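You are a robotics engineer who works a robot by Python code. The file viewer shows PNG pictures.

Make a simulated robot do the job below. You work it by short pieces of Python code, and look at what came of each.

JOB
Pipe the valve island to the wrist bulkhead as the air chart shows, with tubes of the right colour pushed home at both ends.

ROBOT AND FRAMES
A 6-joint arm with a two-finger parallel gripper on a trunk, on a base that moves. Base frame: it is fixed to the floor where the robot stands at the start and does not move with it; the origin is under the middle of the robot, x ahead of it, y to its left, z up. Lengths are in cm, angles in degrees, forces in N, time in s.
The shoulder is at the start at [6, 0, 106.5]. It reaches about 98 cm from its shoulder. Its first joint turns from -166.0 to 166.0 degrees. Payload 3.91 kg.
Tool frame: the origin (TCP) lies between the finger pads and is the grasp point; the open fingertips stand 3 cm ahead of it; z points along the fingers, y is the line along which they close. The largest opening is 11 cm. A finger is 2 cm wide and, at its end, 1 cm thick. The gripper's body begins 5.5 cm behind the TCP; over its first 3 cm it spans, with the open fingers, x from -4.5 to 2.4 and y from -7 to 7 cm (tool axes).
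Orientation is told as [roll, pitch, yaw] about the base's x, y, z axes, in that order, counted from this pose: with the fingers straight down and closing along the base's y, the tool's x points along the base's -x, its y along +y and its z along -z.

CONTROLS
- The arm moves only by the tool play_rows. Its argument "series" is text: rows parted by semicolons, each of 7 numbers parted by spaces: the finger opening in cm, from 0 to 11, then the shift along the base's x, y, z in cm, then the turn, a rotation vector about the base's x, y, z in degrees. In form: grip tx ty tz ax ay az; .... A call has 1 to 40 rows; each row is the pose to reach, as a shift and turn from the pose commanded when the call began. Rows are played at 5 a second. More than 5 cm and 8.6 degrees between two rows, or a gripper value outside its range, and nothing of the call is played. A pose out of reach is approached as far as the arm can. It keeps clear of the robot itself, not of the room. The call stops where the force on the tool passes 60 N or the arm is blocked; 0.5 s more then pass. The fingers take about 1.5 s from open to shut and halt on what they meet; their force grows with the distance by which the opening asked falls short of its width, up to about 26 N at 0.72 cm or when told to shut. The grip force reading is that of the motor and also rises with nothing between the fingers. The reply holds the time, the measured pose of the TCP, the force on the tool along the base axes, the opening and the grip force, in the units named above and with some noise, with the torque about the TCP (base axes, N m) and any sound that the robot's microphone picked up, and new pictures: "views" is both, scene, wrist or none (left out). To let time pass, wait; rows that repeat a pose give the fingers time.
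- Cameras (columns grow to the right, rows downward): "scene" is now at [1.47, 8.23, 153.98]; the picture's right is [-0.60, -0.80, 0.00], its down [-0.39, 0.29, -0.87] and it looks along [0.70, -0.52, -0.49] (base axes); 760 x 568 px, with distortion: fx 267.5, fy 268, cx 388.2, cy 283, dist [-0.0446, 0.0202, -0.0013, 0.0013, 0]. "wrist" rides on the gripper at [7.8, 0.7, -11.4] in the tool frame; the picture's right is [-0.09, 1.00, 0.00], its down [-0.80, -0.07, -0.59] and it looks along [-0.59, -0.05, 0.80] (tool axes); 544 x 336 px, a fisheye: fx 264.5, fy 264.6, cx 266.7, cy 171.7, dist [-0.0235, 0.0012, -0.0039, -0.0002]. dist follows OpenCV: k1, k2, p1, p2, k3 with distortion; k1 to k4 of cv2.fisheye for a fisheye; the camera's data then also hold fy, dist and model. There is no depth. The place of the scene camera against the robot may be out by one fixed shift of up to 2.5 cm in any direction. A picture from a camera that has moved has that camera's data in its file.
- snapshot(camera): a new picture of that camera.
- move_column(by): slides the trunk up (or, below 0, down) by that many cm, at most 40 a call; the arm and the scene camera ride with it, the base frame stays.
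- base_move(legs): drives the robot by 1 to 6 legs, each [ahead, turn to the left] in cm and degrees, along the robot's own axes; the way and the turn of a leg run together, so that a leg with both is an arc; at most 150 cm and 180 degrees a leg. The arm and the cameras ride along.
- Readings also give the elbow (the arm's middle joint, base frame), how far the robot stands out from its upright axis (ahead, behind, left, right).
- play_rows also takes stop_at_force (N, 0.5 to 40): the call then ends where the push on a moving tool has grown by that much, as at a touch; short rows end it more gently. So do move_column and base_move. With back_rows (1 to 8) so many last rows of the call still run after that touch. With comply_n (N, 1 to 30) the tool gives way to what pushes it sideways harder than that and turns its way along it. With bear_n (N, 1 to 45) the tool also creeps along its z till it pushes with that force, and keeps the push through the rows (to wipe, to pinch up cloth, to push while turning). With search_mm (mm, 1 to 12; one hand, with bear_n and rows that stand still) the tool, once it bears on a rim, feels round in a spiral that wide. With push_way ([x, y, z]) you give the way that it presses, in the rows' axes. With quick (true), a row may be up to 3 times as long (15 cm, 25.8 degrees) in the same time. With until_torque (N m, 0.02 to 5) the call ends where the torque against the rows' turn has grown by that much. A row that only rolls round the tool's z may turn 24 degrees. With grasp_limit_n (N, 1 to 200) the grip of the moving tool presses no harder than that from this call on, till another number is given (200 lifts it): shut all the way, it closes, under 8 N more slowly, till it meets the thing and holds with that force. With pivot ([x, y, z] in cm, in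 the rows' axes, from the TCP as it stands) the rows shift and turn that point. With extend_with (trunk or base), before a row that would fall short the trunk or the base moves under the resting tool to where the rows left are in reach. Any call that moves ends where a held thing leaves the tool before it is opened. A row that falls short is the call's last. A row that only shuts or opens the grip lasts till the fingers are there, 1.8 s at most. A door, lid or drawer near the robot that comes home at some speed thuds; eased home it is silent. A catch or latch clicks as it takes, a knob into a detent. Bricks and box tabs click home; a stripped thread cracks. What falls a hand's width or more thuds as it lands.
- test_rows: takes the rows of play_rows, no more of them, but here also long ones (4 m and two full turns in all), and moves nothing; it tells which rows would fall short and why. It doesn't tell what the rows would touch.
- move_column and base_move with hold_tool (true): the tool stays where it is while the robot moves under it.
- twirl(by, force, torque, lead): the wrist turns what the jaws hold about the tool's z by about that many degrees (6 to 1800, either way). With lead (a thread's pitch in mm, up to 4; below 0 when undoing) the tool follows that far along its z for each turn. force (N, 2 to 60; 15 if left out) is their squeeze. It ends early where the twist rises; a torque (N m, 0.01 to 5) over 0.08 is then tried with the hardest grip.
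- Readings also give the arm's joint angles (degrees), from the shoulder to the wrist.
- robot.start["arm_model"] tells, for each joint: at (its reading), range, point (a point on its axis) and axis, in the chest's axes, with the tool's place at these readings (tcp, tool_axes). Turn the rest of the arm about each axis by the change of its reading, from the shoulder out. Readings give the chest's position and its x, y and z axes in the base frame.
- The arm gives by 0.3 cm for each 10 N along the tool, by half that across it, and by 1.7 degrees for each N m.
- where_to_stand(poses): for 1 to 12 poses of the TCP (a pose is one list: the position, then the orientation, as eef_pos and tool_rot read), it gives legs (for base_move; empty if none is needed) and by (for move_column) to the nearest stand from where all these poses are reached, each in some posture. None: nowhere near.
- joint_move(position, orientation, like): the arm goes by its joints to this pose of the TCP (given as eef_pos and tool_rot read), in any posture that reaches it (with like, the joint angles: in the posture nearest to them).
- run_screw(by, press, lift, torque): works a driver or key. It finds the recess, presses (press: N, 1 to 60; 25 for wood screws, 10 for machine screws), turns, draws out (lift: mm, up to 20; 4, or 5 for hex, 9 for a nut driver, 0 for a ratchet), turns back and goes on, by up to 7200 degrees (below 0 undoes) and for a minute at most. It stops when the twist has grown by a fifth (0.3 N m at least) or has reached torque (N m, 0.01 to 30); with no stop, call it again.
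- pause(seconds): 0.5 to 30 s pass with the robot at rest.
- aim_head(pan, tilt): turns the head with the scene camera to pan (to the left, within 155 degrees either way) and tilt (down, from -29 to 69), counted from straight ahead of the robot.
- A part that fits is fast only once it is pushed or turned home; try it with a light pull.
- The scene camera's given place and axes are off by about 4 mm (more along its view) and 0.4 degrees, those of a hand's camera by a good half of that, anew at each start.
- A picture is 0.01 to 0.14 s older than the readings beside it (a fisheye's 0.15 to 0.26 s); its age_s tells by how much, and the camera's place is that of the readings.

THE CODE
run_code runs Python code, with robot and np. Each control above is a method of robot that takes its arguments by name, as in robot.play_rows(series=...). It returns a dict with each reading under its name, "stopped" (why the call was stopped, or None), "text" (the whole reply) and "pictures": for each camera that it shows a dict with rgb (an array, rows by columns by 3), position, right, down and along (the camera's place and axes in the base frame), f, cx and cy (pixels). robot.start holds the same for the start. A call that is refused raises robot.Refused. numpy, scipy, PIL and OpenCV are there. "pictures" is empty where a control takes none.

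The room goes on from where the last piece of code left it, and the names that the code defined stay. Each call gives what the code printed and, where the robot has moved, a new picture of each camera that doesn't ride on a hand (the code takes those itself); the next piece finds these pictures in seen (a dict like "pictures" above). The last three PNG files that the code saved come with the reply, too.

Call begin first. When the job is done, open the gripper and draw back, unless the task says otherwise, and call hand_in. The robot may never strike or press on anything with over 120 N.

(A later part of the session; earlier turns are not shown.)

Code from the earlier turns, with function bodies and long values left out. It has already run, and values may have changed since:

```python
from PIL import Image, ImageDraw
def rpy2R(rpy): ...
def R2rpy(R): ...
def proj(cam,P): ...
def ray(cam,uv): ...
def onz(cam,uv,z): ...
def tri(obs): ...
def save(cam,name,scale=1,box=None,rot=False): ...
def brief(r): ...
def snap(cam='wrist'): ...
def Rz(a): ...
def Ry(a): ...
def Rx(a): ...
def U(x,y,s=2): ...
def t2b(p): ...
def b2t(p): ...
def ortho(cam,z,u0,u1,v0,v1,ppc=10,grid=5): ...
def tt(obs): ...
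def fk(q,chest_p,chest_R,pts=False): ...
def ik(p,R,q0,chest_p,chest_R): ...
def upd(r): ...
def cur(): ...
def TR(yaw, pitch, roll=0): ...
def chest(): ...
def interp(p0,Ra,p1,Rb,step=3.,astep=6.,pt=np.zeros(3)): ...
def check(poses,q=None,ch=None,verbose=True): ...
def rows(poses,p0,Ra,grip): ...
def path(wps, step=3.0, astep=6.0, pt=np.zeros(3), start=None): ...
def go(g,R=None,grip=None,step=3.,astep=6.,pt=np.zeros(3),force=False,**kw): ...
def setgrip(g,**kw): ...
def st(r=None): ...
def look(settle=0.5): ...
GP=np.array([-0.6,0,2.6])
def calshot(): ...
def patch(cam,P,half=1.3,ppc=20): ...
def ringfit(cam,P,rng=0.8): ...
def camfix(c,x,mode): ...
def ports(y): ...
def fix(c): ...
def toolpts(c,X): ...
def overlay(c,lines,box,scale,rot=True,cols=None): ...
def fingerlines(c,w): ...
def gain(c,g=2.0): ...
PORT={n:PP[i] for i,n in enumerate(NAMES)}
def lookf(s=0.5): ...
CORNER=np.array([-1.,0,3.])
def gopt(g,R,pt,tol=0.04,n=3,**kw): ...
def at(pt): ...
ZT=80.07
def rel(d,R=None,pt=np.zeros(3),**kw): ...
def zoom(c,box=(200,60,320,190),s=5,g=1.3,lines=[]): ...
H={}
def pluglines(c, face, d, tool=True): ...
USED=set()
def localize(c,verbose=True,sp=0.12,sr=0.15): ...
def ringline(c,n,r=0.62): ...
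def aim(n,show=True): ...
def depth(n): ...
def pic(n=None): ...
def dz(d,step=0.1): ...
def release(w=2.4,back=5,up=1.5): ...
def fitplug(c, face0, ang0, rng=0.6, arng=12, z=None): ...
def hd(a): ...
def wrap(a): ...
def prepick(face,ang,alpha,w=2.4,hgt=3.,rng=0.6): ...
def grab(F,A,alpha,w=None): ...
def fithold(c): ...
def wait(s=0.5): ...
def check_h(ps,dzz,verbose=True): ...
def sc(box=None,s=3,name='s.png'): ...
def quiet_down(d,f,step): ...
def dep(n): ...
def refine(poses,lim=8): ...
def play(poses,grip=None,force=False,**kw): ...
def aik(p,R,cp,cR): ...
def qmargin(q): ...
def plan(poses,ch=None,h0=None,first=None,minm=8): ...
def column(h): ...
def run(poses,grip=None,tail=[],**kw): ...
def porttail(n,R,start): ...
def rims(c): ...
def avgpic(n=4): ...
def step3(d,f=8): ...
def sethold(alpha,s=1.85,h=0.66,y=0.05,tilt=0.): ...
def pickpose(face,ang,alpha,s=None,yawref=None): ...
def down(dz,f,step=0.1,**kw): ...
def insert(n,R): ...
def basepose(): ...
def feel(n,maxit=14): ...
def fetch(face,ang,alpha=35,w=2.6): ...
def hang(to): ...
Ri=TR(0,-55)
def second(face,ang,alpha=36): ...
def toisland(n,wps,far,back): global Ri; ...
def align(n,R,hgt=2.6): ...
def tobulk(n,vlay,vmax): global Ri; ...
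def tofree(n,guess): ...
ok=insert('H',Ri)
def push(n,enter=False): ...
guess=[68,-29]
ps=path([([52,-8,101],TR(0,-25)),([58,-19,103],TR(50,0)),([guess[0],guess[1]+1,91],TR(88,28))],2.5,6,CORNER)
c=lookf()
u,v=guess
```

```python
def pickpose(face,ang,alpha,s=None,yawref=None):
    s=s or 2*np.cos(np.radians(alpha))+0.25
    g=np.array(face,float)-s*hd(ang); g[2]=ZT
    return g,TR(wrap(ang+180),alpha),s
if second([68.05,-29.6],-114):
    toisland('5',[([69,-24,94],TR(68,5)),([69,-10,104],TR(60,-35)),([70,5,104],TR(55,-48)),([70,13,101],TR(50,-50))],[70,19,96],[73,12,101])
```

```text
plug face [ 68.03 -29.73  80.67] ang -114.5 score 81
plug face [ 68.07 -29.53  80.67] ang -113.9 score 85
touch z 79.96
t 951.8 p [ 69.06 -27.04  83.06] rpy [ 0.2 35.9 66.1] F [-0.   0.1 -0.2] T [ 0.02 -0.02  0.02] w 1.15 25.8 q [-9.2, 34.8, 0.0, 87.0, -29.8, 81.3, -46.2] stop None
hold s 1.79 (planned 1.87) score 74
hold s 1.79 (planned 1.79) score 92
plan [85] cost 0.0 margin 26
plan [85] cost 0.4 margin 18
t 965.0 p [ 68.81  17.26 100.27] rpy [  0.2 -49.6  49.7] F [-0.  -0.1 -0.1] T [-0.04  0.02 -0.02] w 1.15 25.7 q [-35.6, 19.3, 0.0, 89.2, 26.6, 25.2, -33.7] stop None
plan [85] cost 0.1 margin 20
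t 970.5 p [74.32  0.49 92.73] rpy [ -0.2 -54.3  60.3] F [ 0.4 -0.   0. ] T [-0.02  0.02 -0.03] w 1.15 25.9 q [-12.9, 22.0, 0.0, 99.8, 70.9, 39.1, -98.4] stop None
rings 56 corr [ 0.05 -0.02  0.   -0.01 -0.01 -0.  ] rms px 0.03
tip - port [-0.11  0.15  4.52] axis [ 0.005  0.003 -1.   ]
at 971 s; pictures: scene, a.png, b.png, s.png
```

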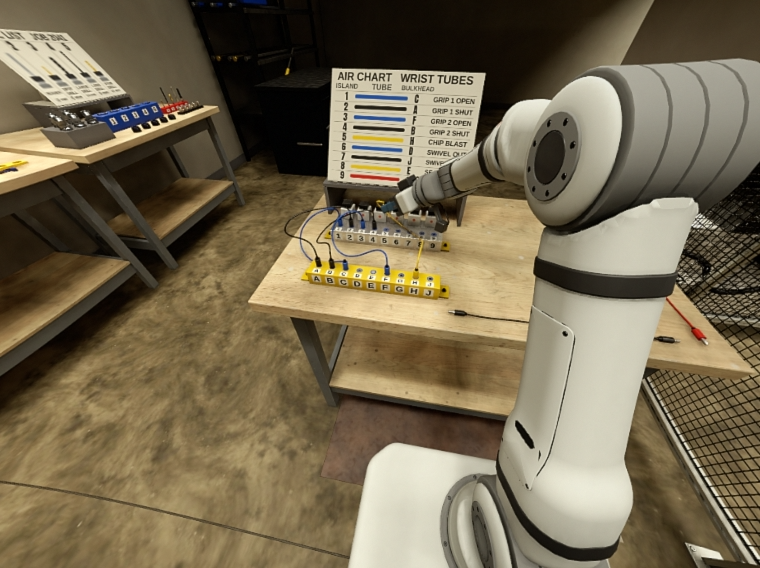

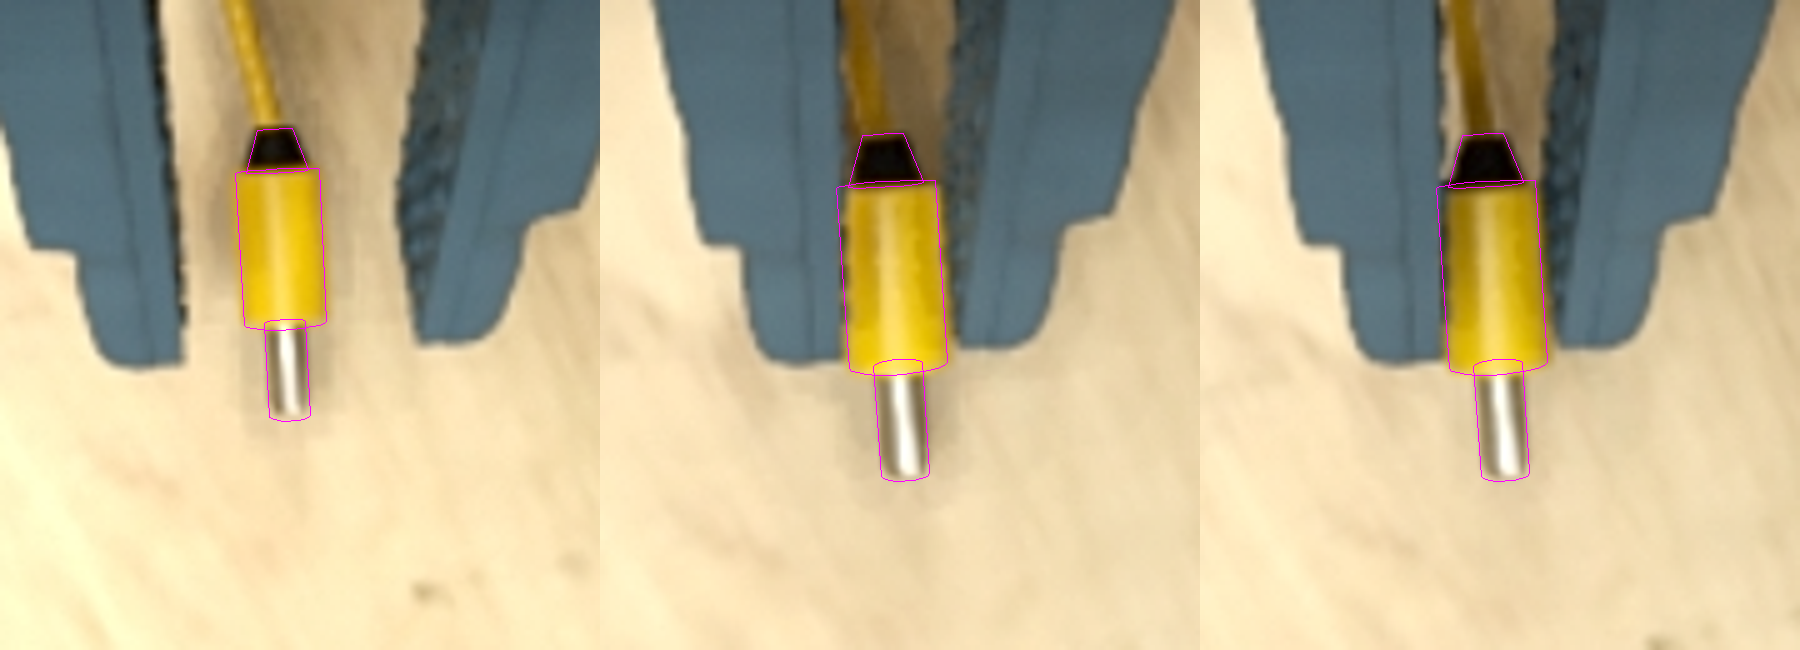

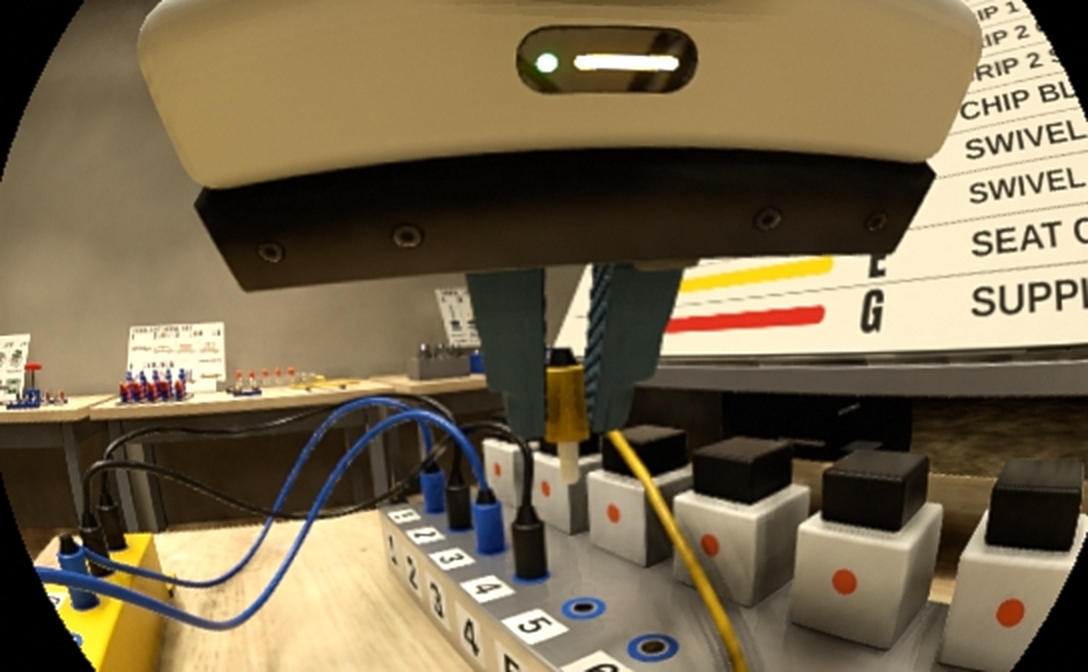

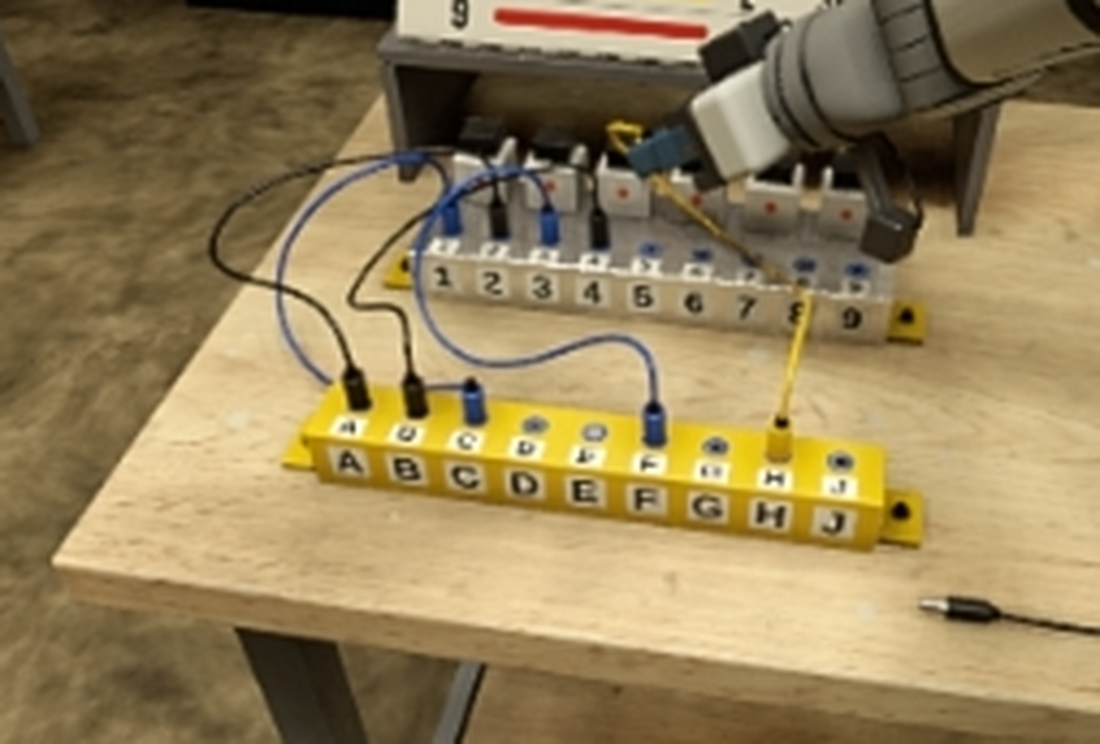

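```python
ps=path([([74,1,100],TR(60,-45)),([68,-4,114],TR(60,10)),([64,-25,110],TR(75,40)),([63,-40,98],TR(80,48))],1.5,4,H['tip']); run(ps)
ps=path([([64,-50,95],TR(82,48))],0.4,3,H['tip']); run(ps,stop_at_force=1.8); wait(1); st()
c=lookf(); fithold(c); save(c,'b.png',2,rot=True); sc((280,150,620,350))
```

```text
plan [85, 106] cost 3.6 margin 22
plan [106] cost 0.0 margin 39
STOPPED: stopped in row 27: the force on the tool changed by as much as was asked; the commanded pose now lies on the row's line, as far along as the tool got
t 993.0 p [ 64.65 -45.58  96.52] rpy [ 0.2 48.  82. ] F [-0.2  1.7 -0.2] T [0.05 0.02 0.  ] w 1.15 25.5 q [5.5, 34.9, 0.0, 107.2, -59.4, 59.6, -45.5] stop None
hold s 1.79 (planned 1.79) score 91
at 994 s; pictures: scene, b.png, s.png
```

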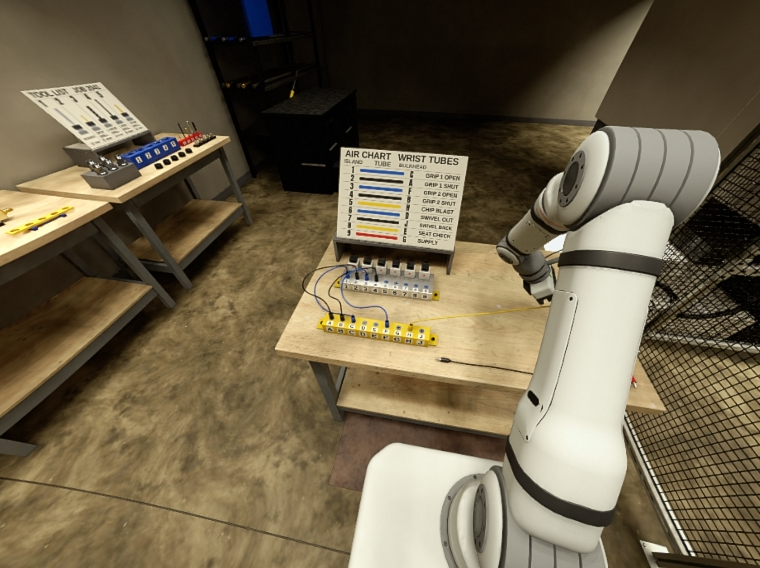

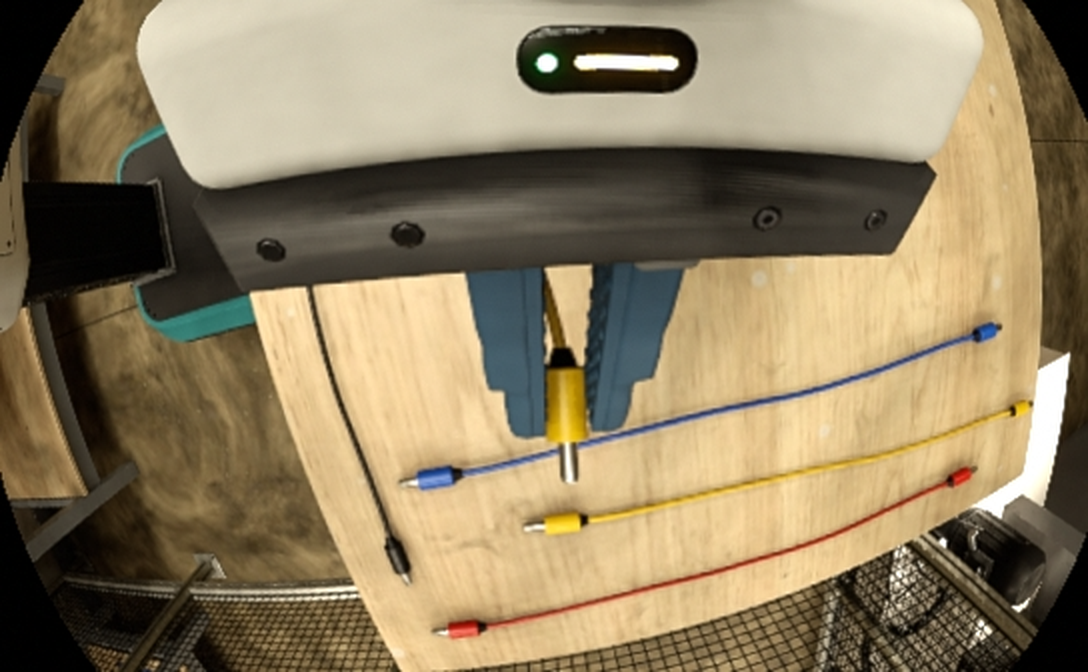

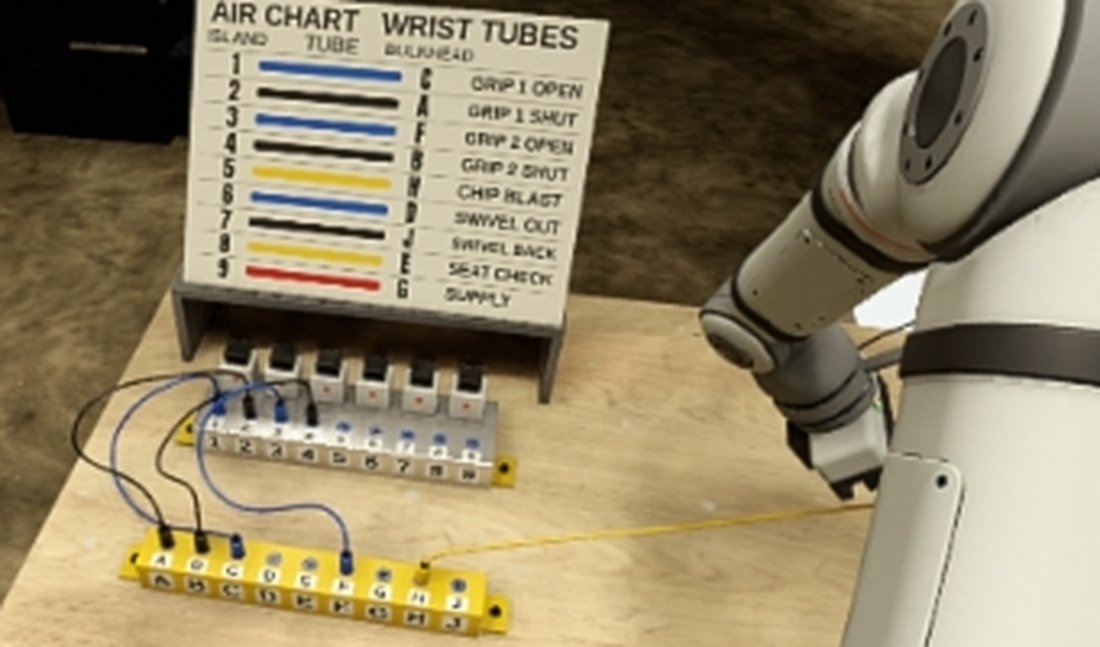

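```python
zs=[]
for g,R in [([65,-36,96],TR(92,15)),([66,-26,96],TR(95,-20)),([68,-14,98],TR(95,-45)),([70,3,101],TR(95,-50)),([71,14,99],TR(92,-50))]:
    run(path([(g,R)],1.5,4,H['tip'])); c=lookf(); zs.append(zoom(c,(190,60,350,200),2.2,1.2))
run(path([([71,20,96],TR(90,-50))],0.4,3,H['tip']),stop_at_force=2); c=lookf(); zs.append(zoom(c,(190,60,350,200),2.2,1.2)); st()
Image.fromarray(np.vstack([np.hstack(zs[:3]),np.hstack(zs[3:])])).save('a.png'); sc()
```

```text
plan [106] cost 0.0 margin 38
plan [106] cost 0.0 margin 39
plan [106] cost 0.0 margin 44
plan [106] cost 0.0 margin 45
plan [106] cost 0.0 margin 53
plan [106] cost 0.0 margin 46
t 1012.2 p [ 71.06  17.76 100.27] rpy [  0.6 -50.1  90. ] F [-0.2  0.  -0.1] T [0.03 0.   0.02] w 1.15 25.6 q [-26.4, 43.9, 0.0, 83.1, 65.9, 49.4, -108.1] stop None
at 1012 s; pictures: scene, a.png, s.png
```

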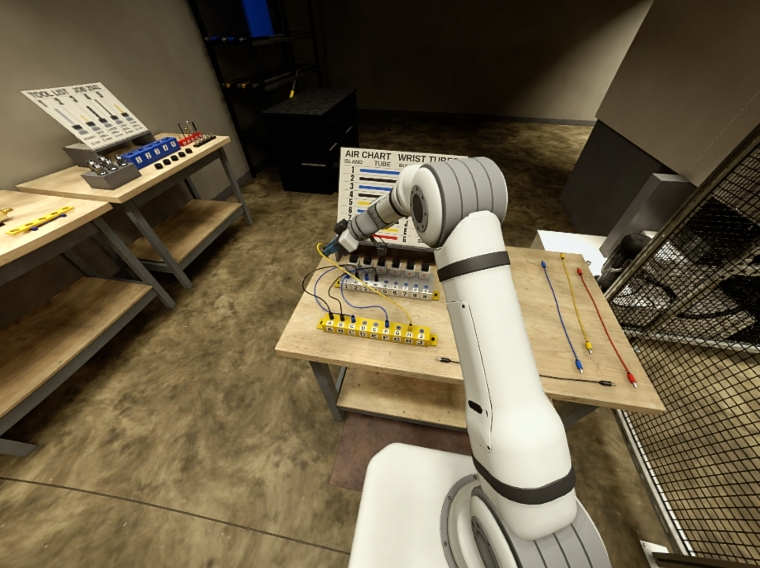

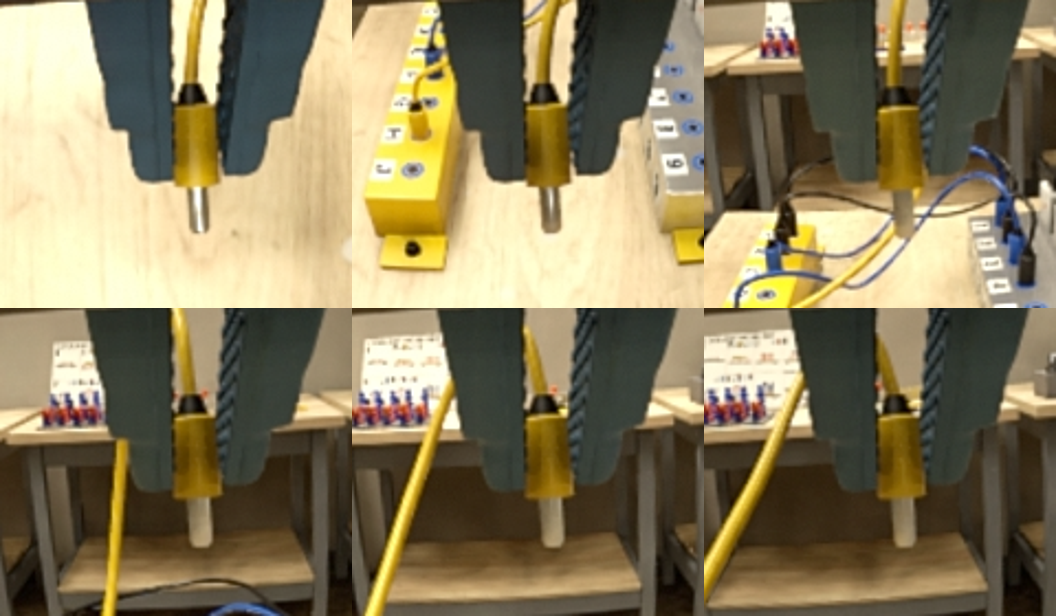

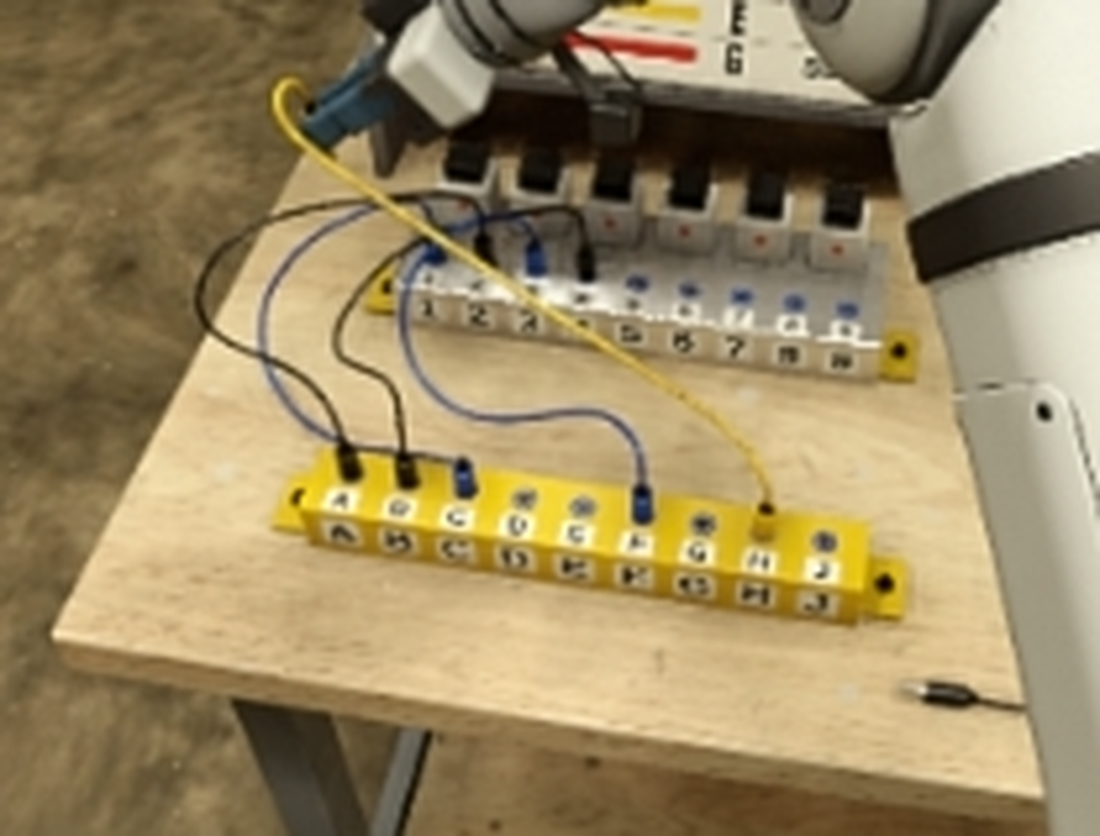

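```python
n='5'; Ri=TR(62,-54)
ps=path([([73,12,101],TR(80,-52)),(PORT[n]+[0,1,13],TR(68,-54)),(PORT[n]+[0,0,4.5],Ri)],1.5,4,H['tip'])
run(ps,tail=porttail(n,Ri,ps[-1])); wait(1); st()
e,c,z1=aim(n); save(c,'b.png',2,rot=True); sc()
```

```text
plan [106] cost 0.0 margin 24
t 1017.7 p [74.69  0.48 92.73] rpy [  0.1 -54.   61.7] F [ 0.2 -0.1 -0.1] T [0.01 0.01 0.02] w 1.15 26.0 q [-12.4, 41.5, 0.0, 105.7, 101.4, 38.9, -139.0] stop None
rings 56 corr [-0.04 -0.01 -0.01  0.01  0.01  0.01] rms px 0.05
tip - port [0.09 0.17 4.51] axis [-0.001  0.001 -1.   ]
at 1018 s; pictures: scene, b.png, s.png
```

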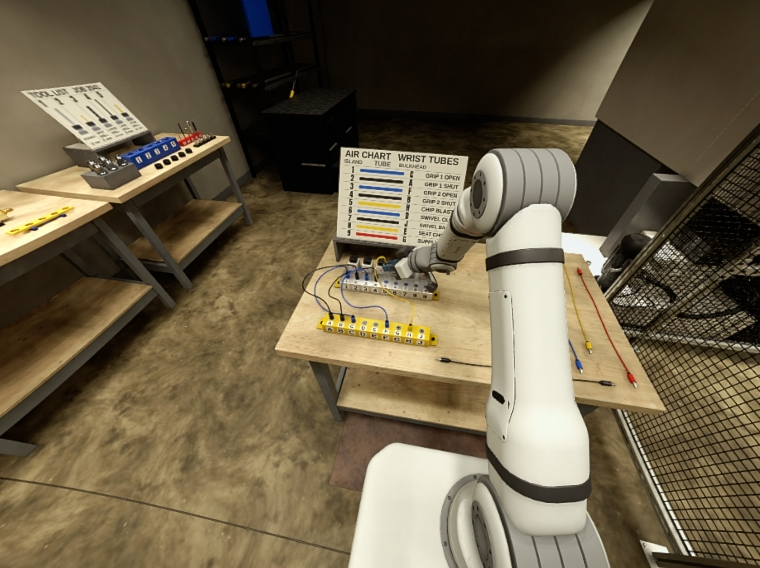

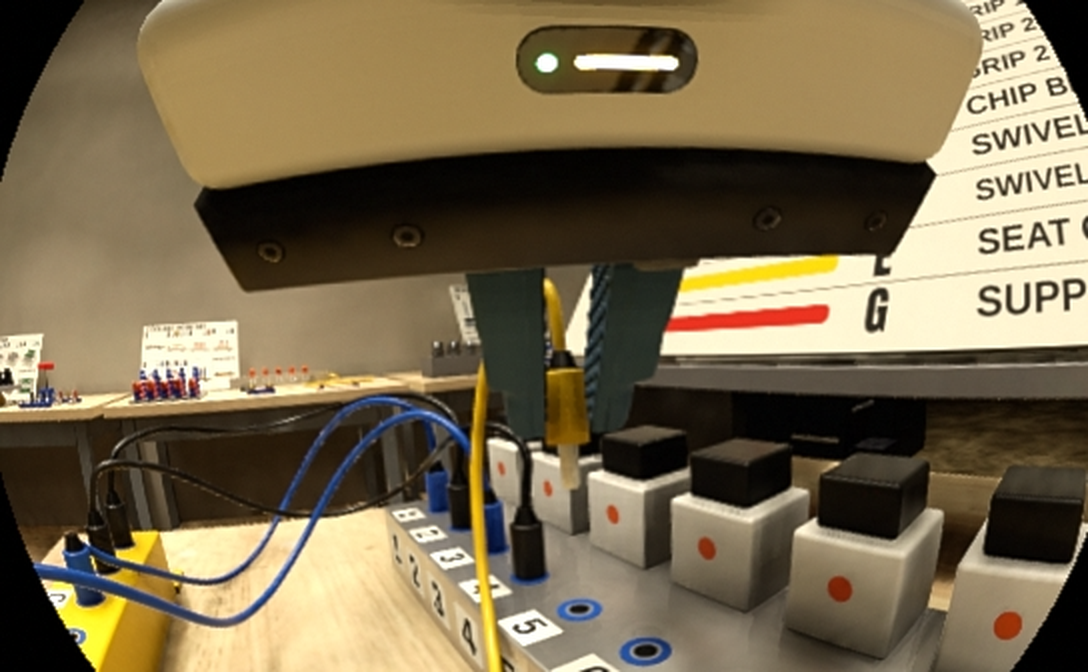

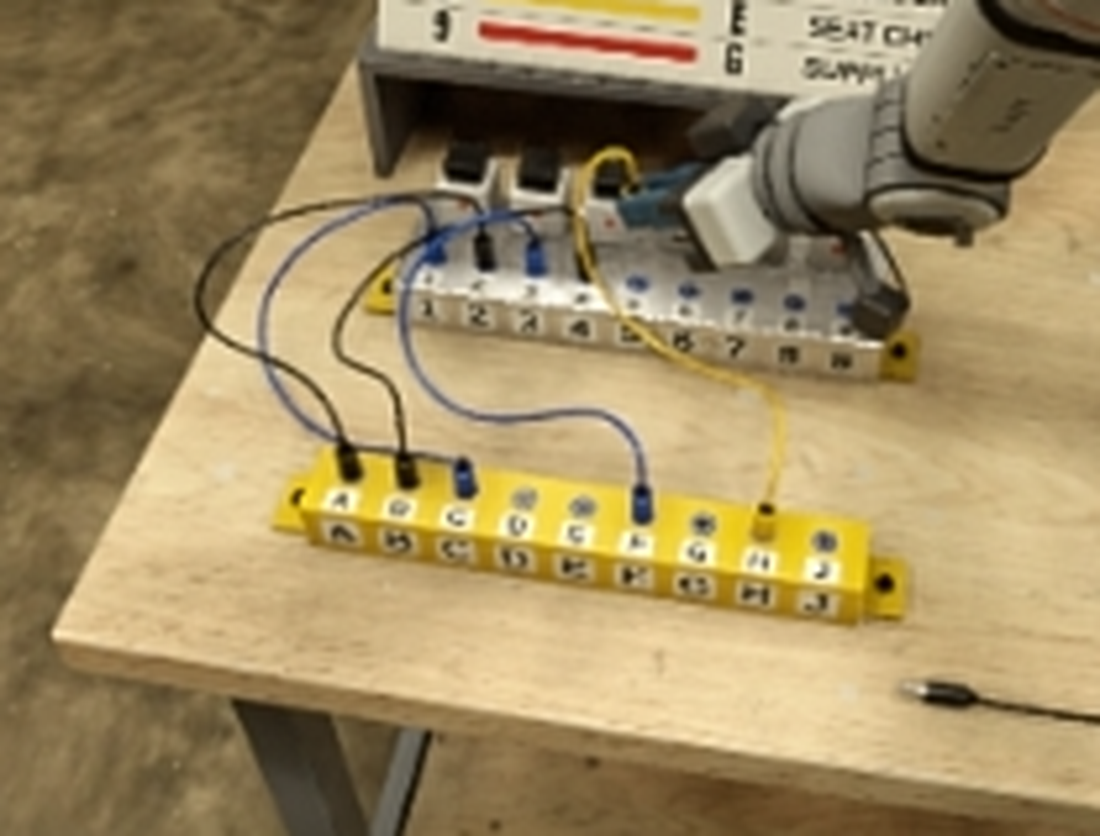

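```python
c=lookf(); fithold(c)
ok=insert('5',Ri)
if ok:
    release(2.2,3,4)
    ps=path([([72,-6,101],TR(50,-40)),([58,0,106],TR(0,-10))],2.5,6,GP); run(ps,grip=10)
    c=lookf(); save(c,'c.png',2,rot=True)
```

```text
hold s 2.29 (planned 1.79) score 234
rings 56 corr [-0.04 -0.01 -0.01  0.01  0.01  0.  ] rms px 0.04
tip - port [0.08 0.17 4.  ] axis [-0.001  0.001 -1.   ]
rings 56 corr [-0.01  0.07  0.1  -0.01  0.    0.02] rms px 0.09
err [-0.12 -0.02  2.65]
above port [0.06 0.01 0.4 ] [ 0.   0.  -0.1]
touch False [] [-0.1  0.4  2.5] [ 0.1   0.07 -0.34]
 feel False [] [-0.3  0.5  6.6] [ 0.15  0.1  -0.36]
NOT ENTERED
at 1031 s; pictures: scene, a.png, b.png
```

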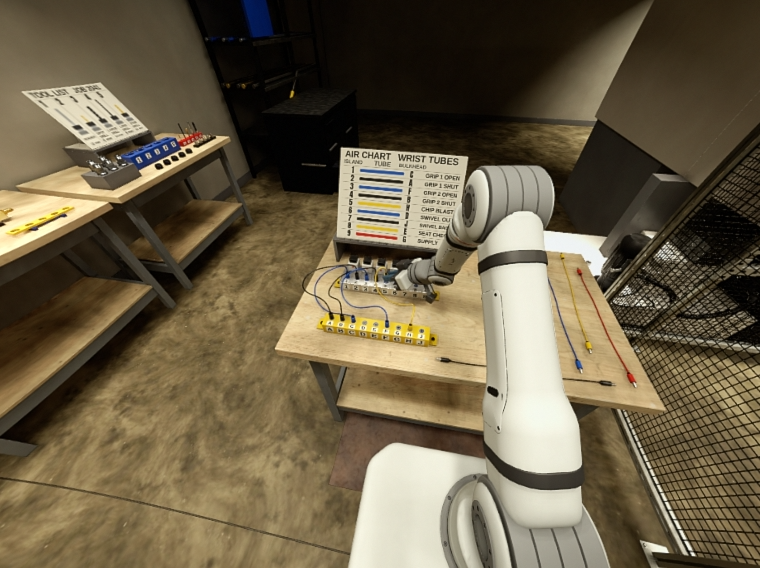

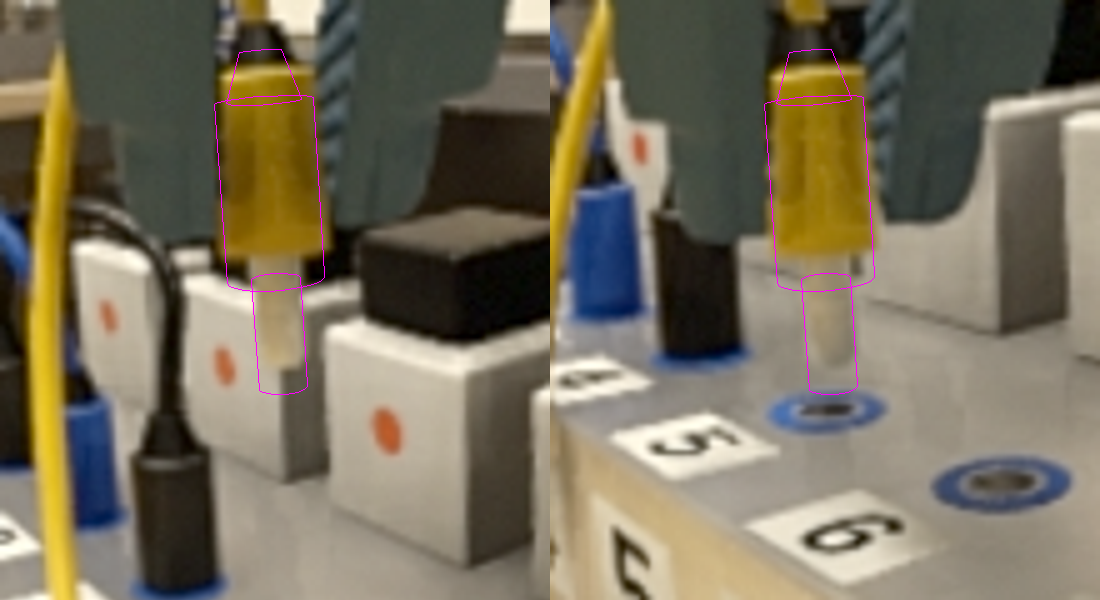

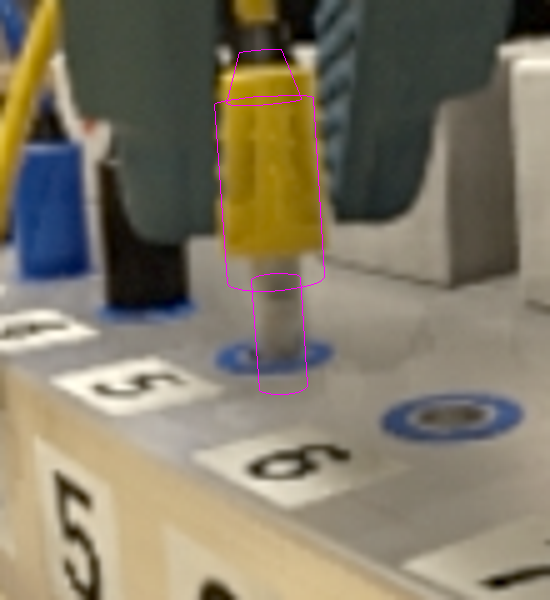

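```python
dz(0.9); c=avgpic(5)
zs=[zoom(c,(243,88,278,168),11,1.4)]
for t in (0,-5,-10,-15):
    sethold(36,1.85,0.66,0.05,t); zs.append(zoom(c,(243,88,278,168),11,1.4,rims(c)))
Image.fromarray(np.hstack(zs)).save('a.png')
```

```text
at 1035 s; pictures: scene, a.png
```

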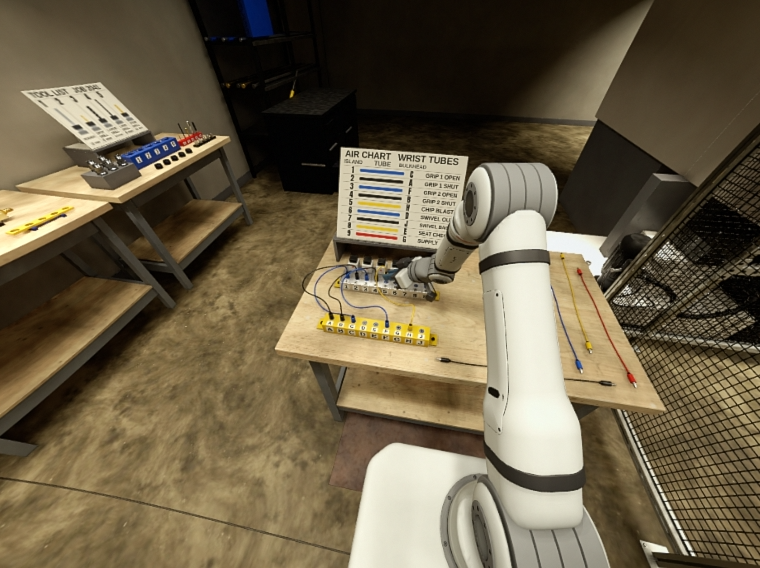

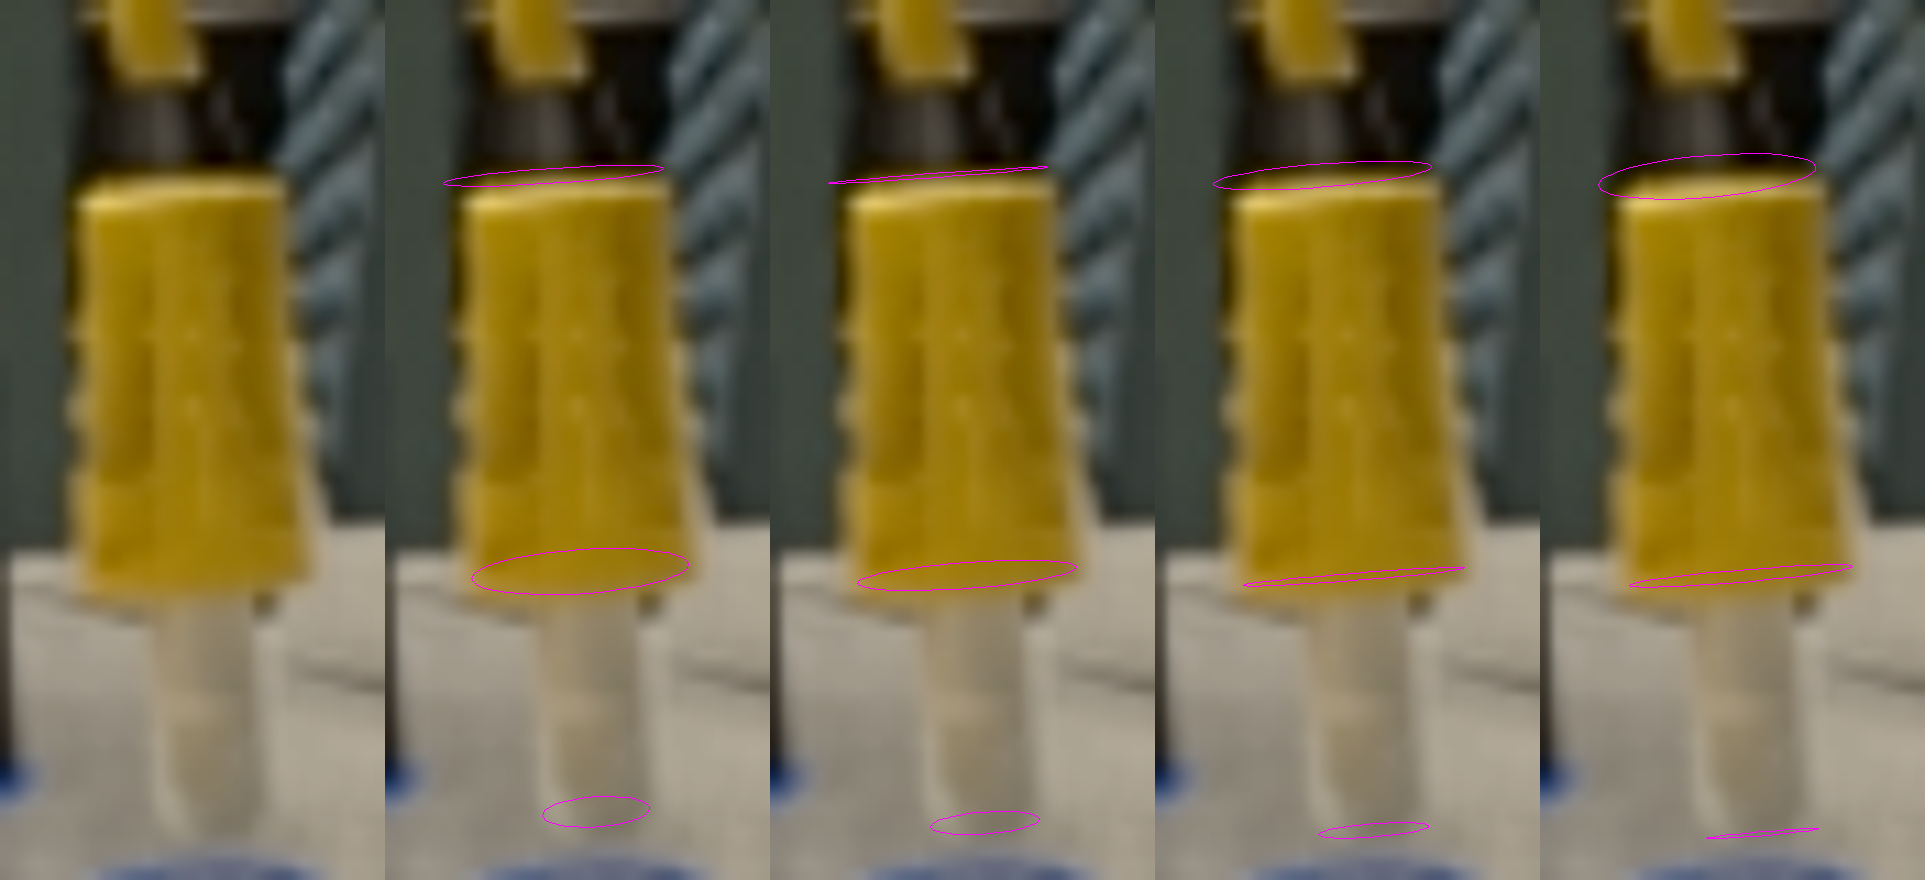

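```python
tip0=at(H['tip'])
sethold(36,1.88,0.66,0.03,-7); Ri=TR(62,-60)
go(PORT['5']+[0,0,4.3],Ri,pt=H['tip'],step=0.8,astep=2); st()
ok=insert('5',Ri)
if ok:
    release(2.2,3,4)
    ps=path([([72,-6,101],TR(50,-40)),([58,0,106],TR(0,-10))],2.5,6,GP); run(ps,grip=10)
    c=lookf(); save(c,'c.png',2,rot=True)
```

```text
t 1036.0 p [74.44  0.12 92.53] rpy [ -0.4 -59.9  62.5] F [-0.4  0.  -0.1] T [-0.05 -0.03 -0.01] w 1.15 25.6 q [-11.3, 43.1, 0.0, 107.3, 109.0, 45.0, -147.6] stop None
  >> joints allow a turn about the tool's z of: [320.0, -20.0]
rings 56 corr [-0.    0.12  0.02 -0.01  0.   -0.02] rms px 0.13
tip - port [-0.06 -0.03  4.45] axis [-0.006 -0.019 -1.   ]
rings 57 corr [ 0.13  0.07  0.13 -0.17 -0.02  0.08] rms px 0.25
err [-0.    0.11  2.64]
above port [ 0.18 -0.    0.26] [ 0.2 -0.  -0.1]
touch False [] [2.3 0.3 2.7] [ 0.04 -0.03 -0.3 ]
 feel False [] [ 0.5 -2.   4.9] [ 0.07 -0.05 -0.43]
 feel False [] [ 0.6 -0.2  2.4] [ 0.12 -0.14 -0.53]
 feel False [] [0.1 0.2 5.2] [ 0.08 -0.07 -0.77]
push False [] [-0.2  0.4  9.8] [ 0.12 -0.02 -0.75]
push False [] [-0.8  1.  11.7] [ 0.14 -0.07 -0.85]
push False ['heard: snap'] [-0.5  1.  10.2] [ 0.12  0.06 -1.23]
seat False [] [-0.2  0.7 11.2] [ 0.15 -0.16 -1.27]
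pull [-1.1 -0.3 -5. ] moved 0.00
seated
t 1070.0 p [73.   -2.56 90.62] rpy [  0.1 -60.3  62. ] F [-0.8 -0.7  0.6] T [-0.01 -0.03  0.03] w 2.16 0.1 q [-8.4, 44.0, 0.0, 110.6, 109.6, 48.1, -152.1] stop None
  >> joints allow a turn about the tool's z of: [320.0, -20.0]
plan [106] cost 0.6 margin 14
at 1077 s; pictures: scene, a.png, b.png, c.png
```

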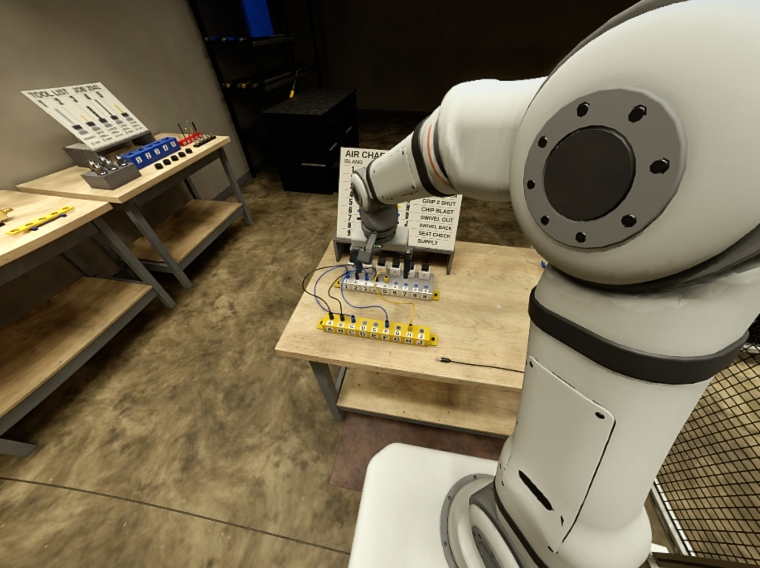

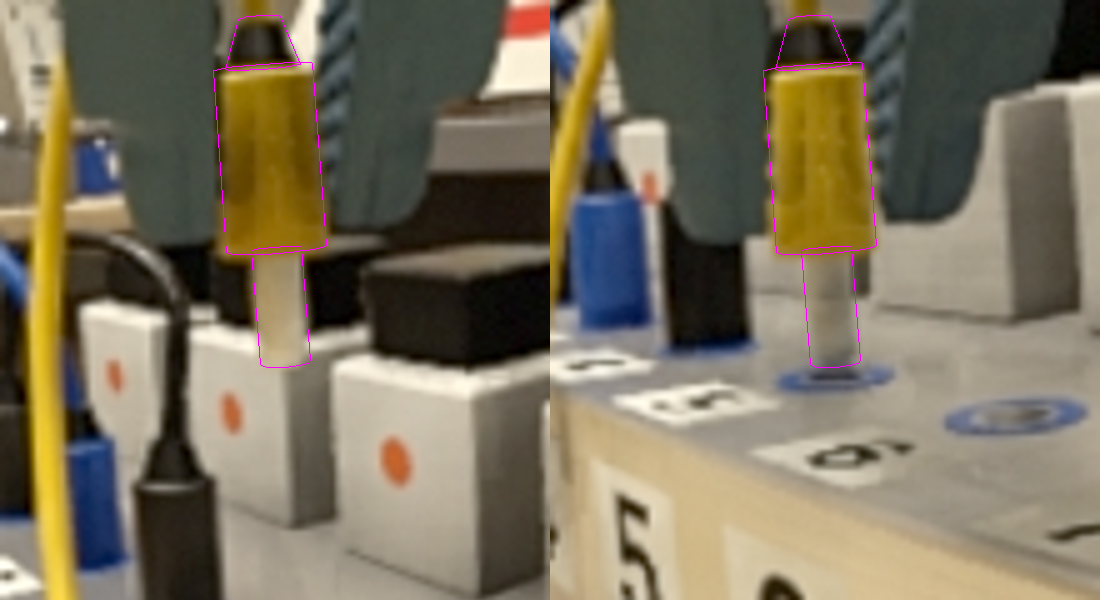

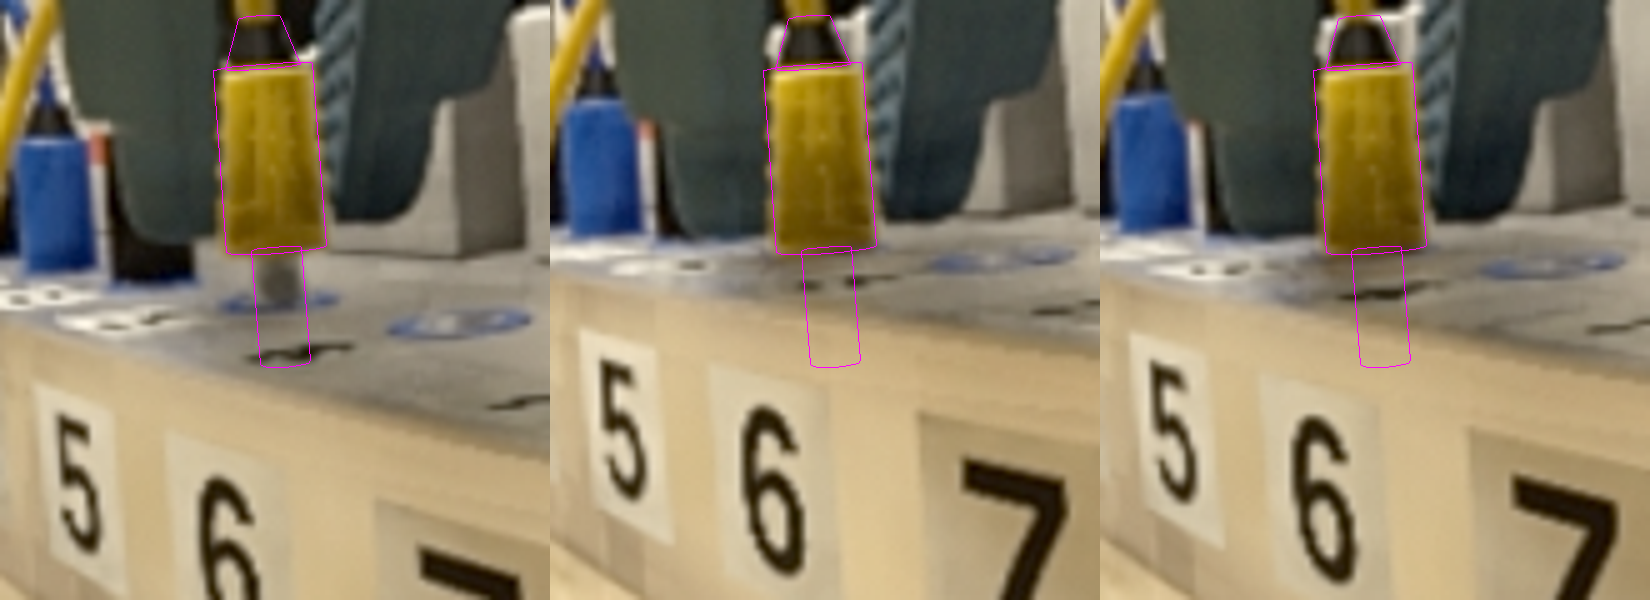

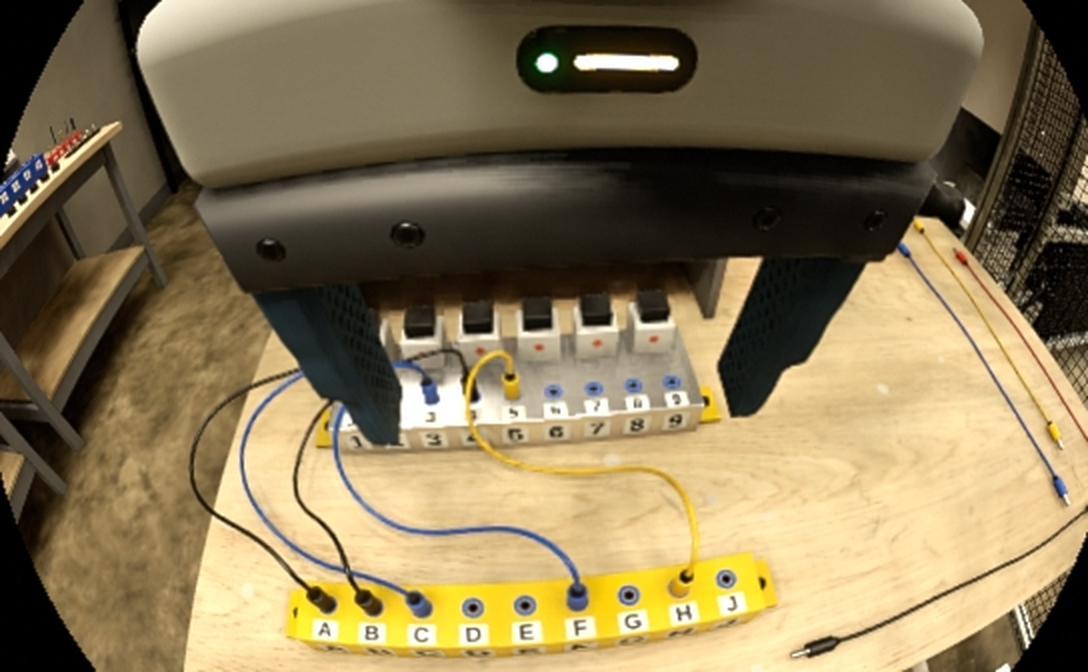

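```python
if fetch([54.75,-56.0],180): c=hang([58,-25])
```

```text
plan [106] cost 0.0 margin 30
[ 54.805 -55.938  80.67 ] 179.8446228714149 124.95320250881706
plug face [ 54.74 -55.79  80.67] ang 180.0 score 130
plug face [ 54.73 -55.83  80.67] ang 179.8 score 113
touch z 80.02
t 1093.1 p [ 57.48 -55.74  83.06] rpy [-0.2 35.  -0.1] F [0.  0.  0.2] T [0.03 0.01 0.02] w 1.2 26.2 q [29.3, 55.6, 0.0, 84.7, -17.3, 72.0, -19.1] stop None
hold s 1.75 (planned 1.89) score 119
hold s 1.73 (planned 1.75) score 177
plan [106] cost 0.0 margin 31
plan [106] cost 0.0 margin 31
t 1110.8 p [ 59.19 -24.97 129.36] rpy [  0.1 -10.2  -0.3] F [ 0.   0.2 -0.1] T [-0.    0.01  0.01] w 1.2 26.0 q [-0.7, -1.2, 0.0, 92.3, 0.0, 78.6, 1.0] stop None
at 1111 s; pictures: scene, a.png, b.png
```

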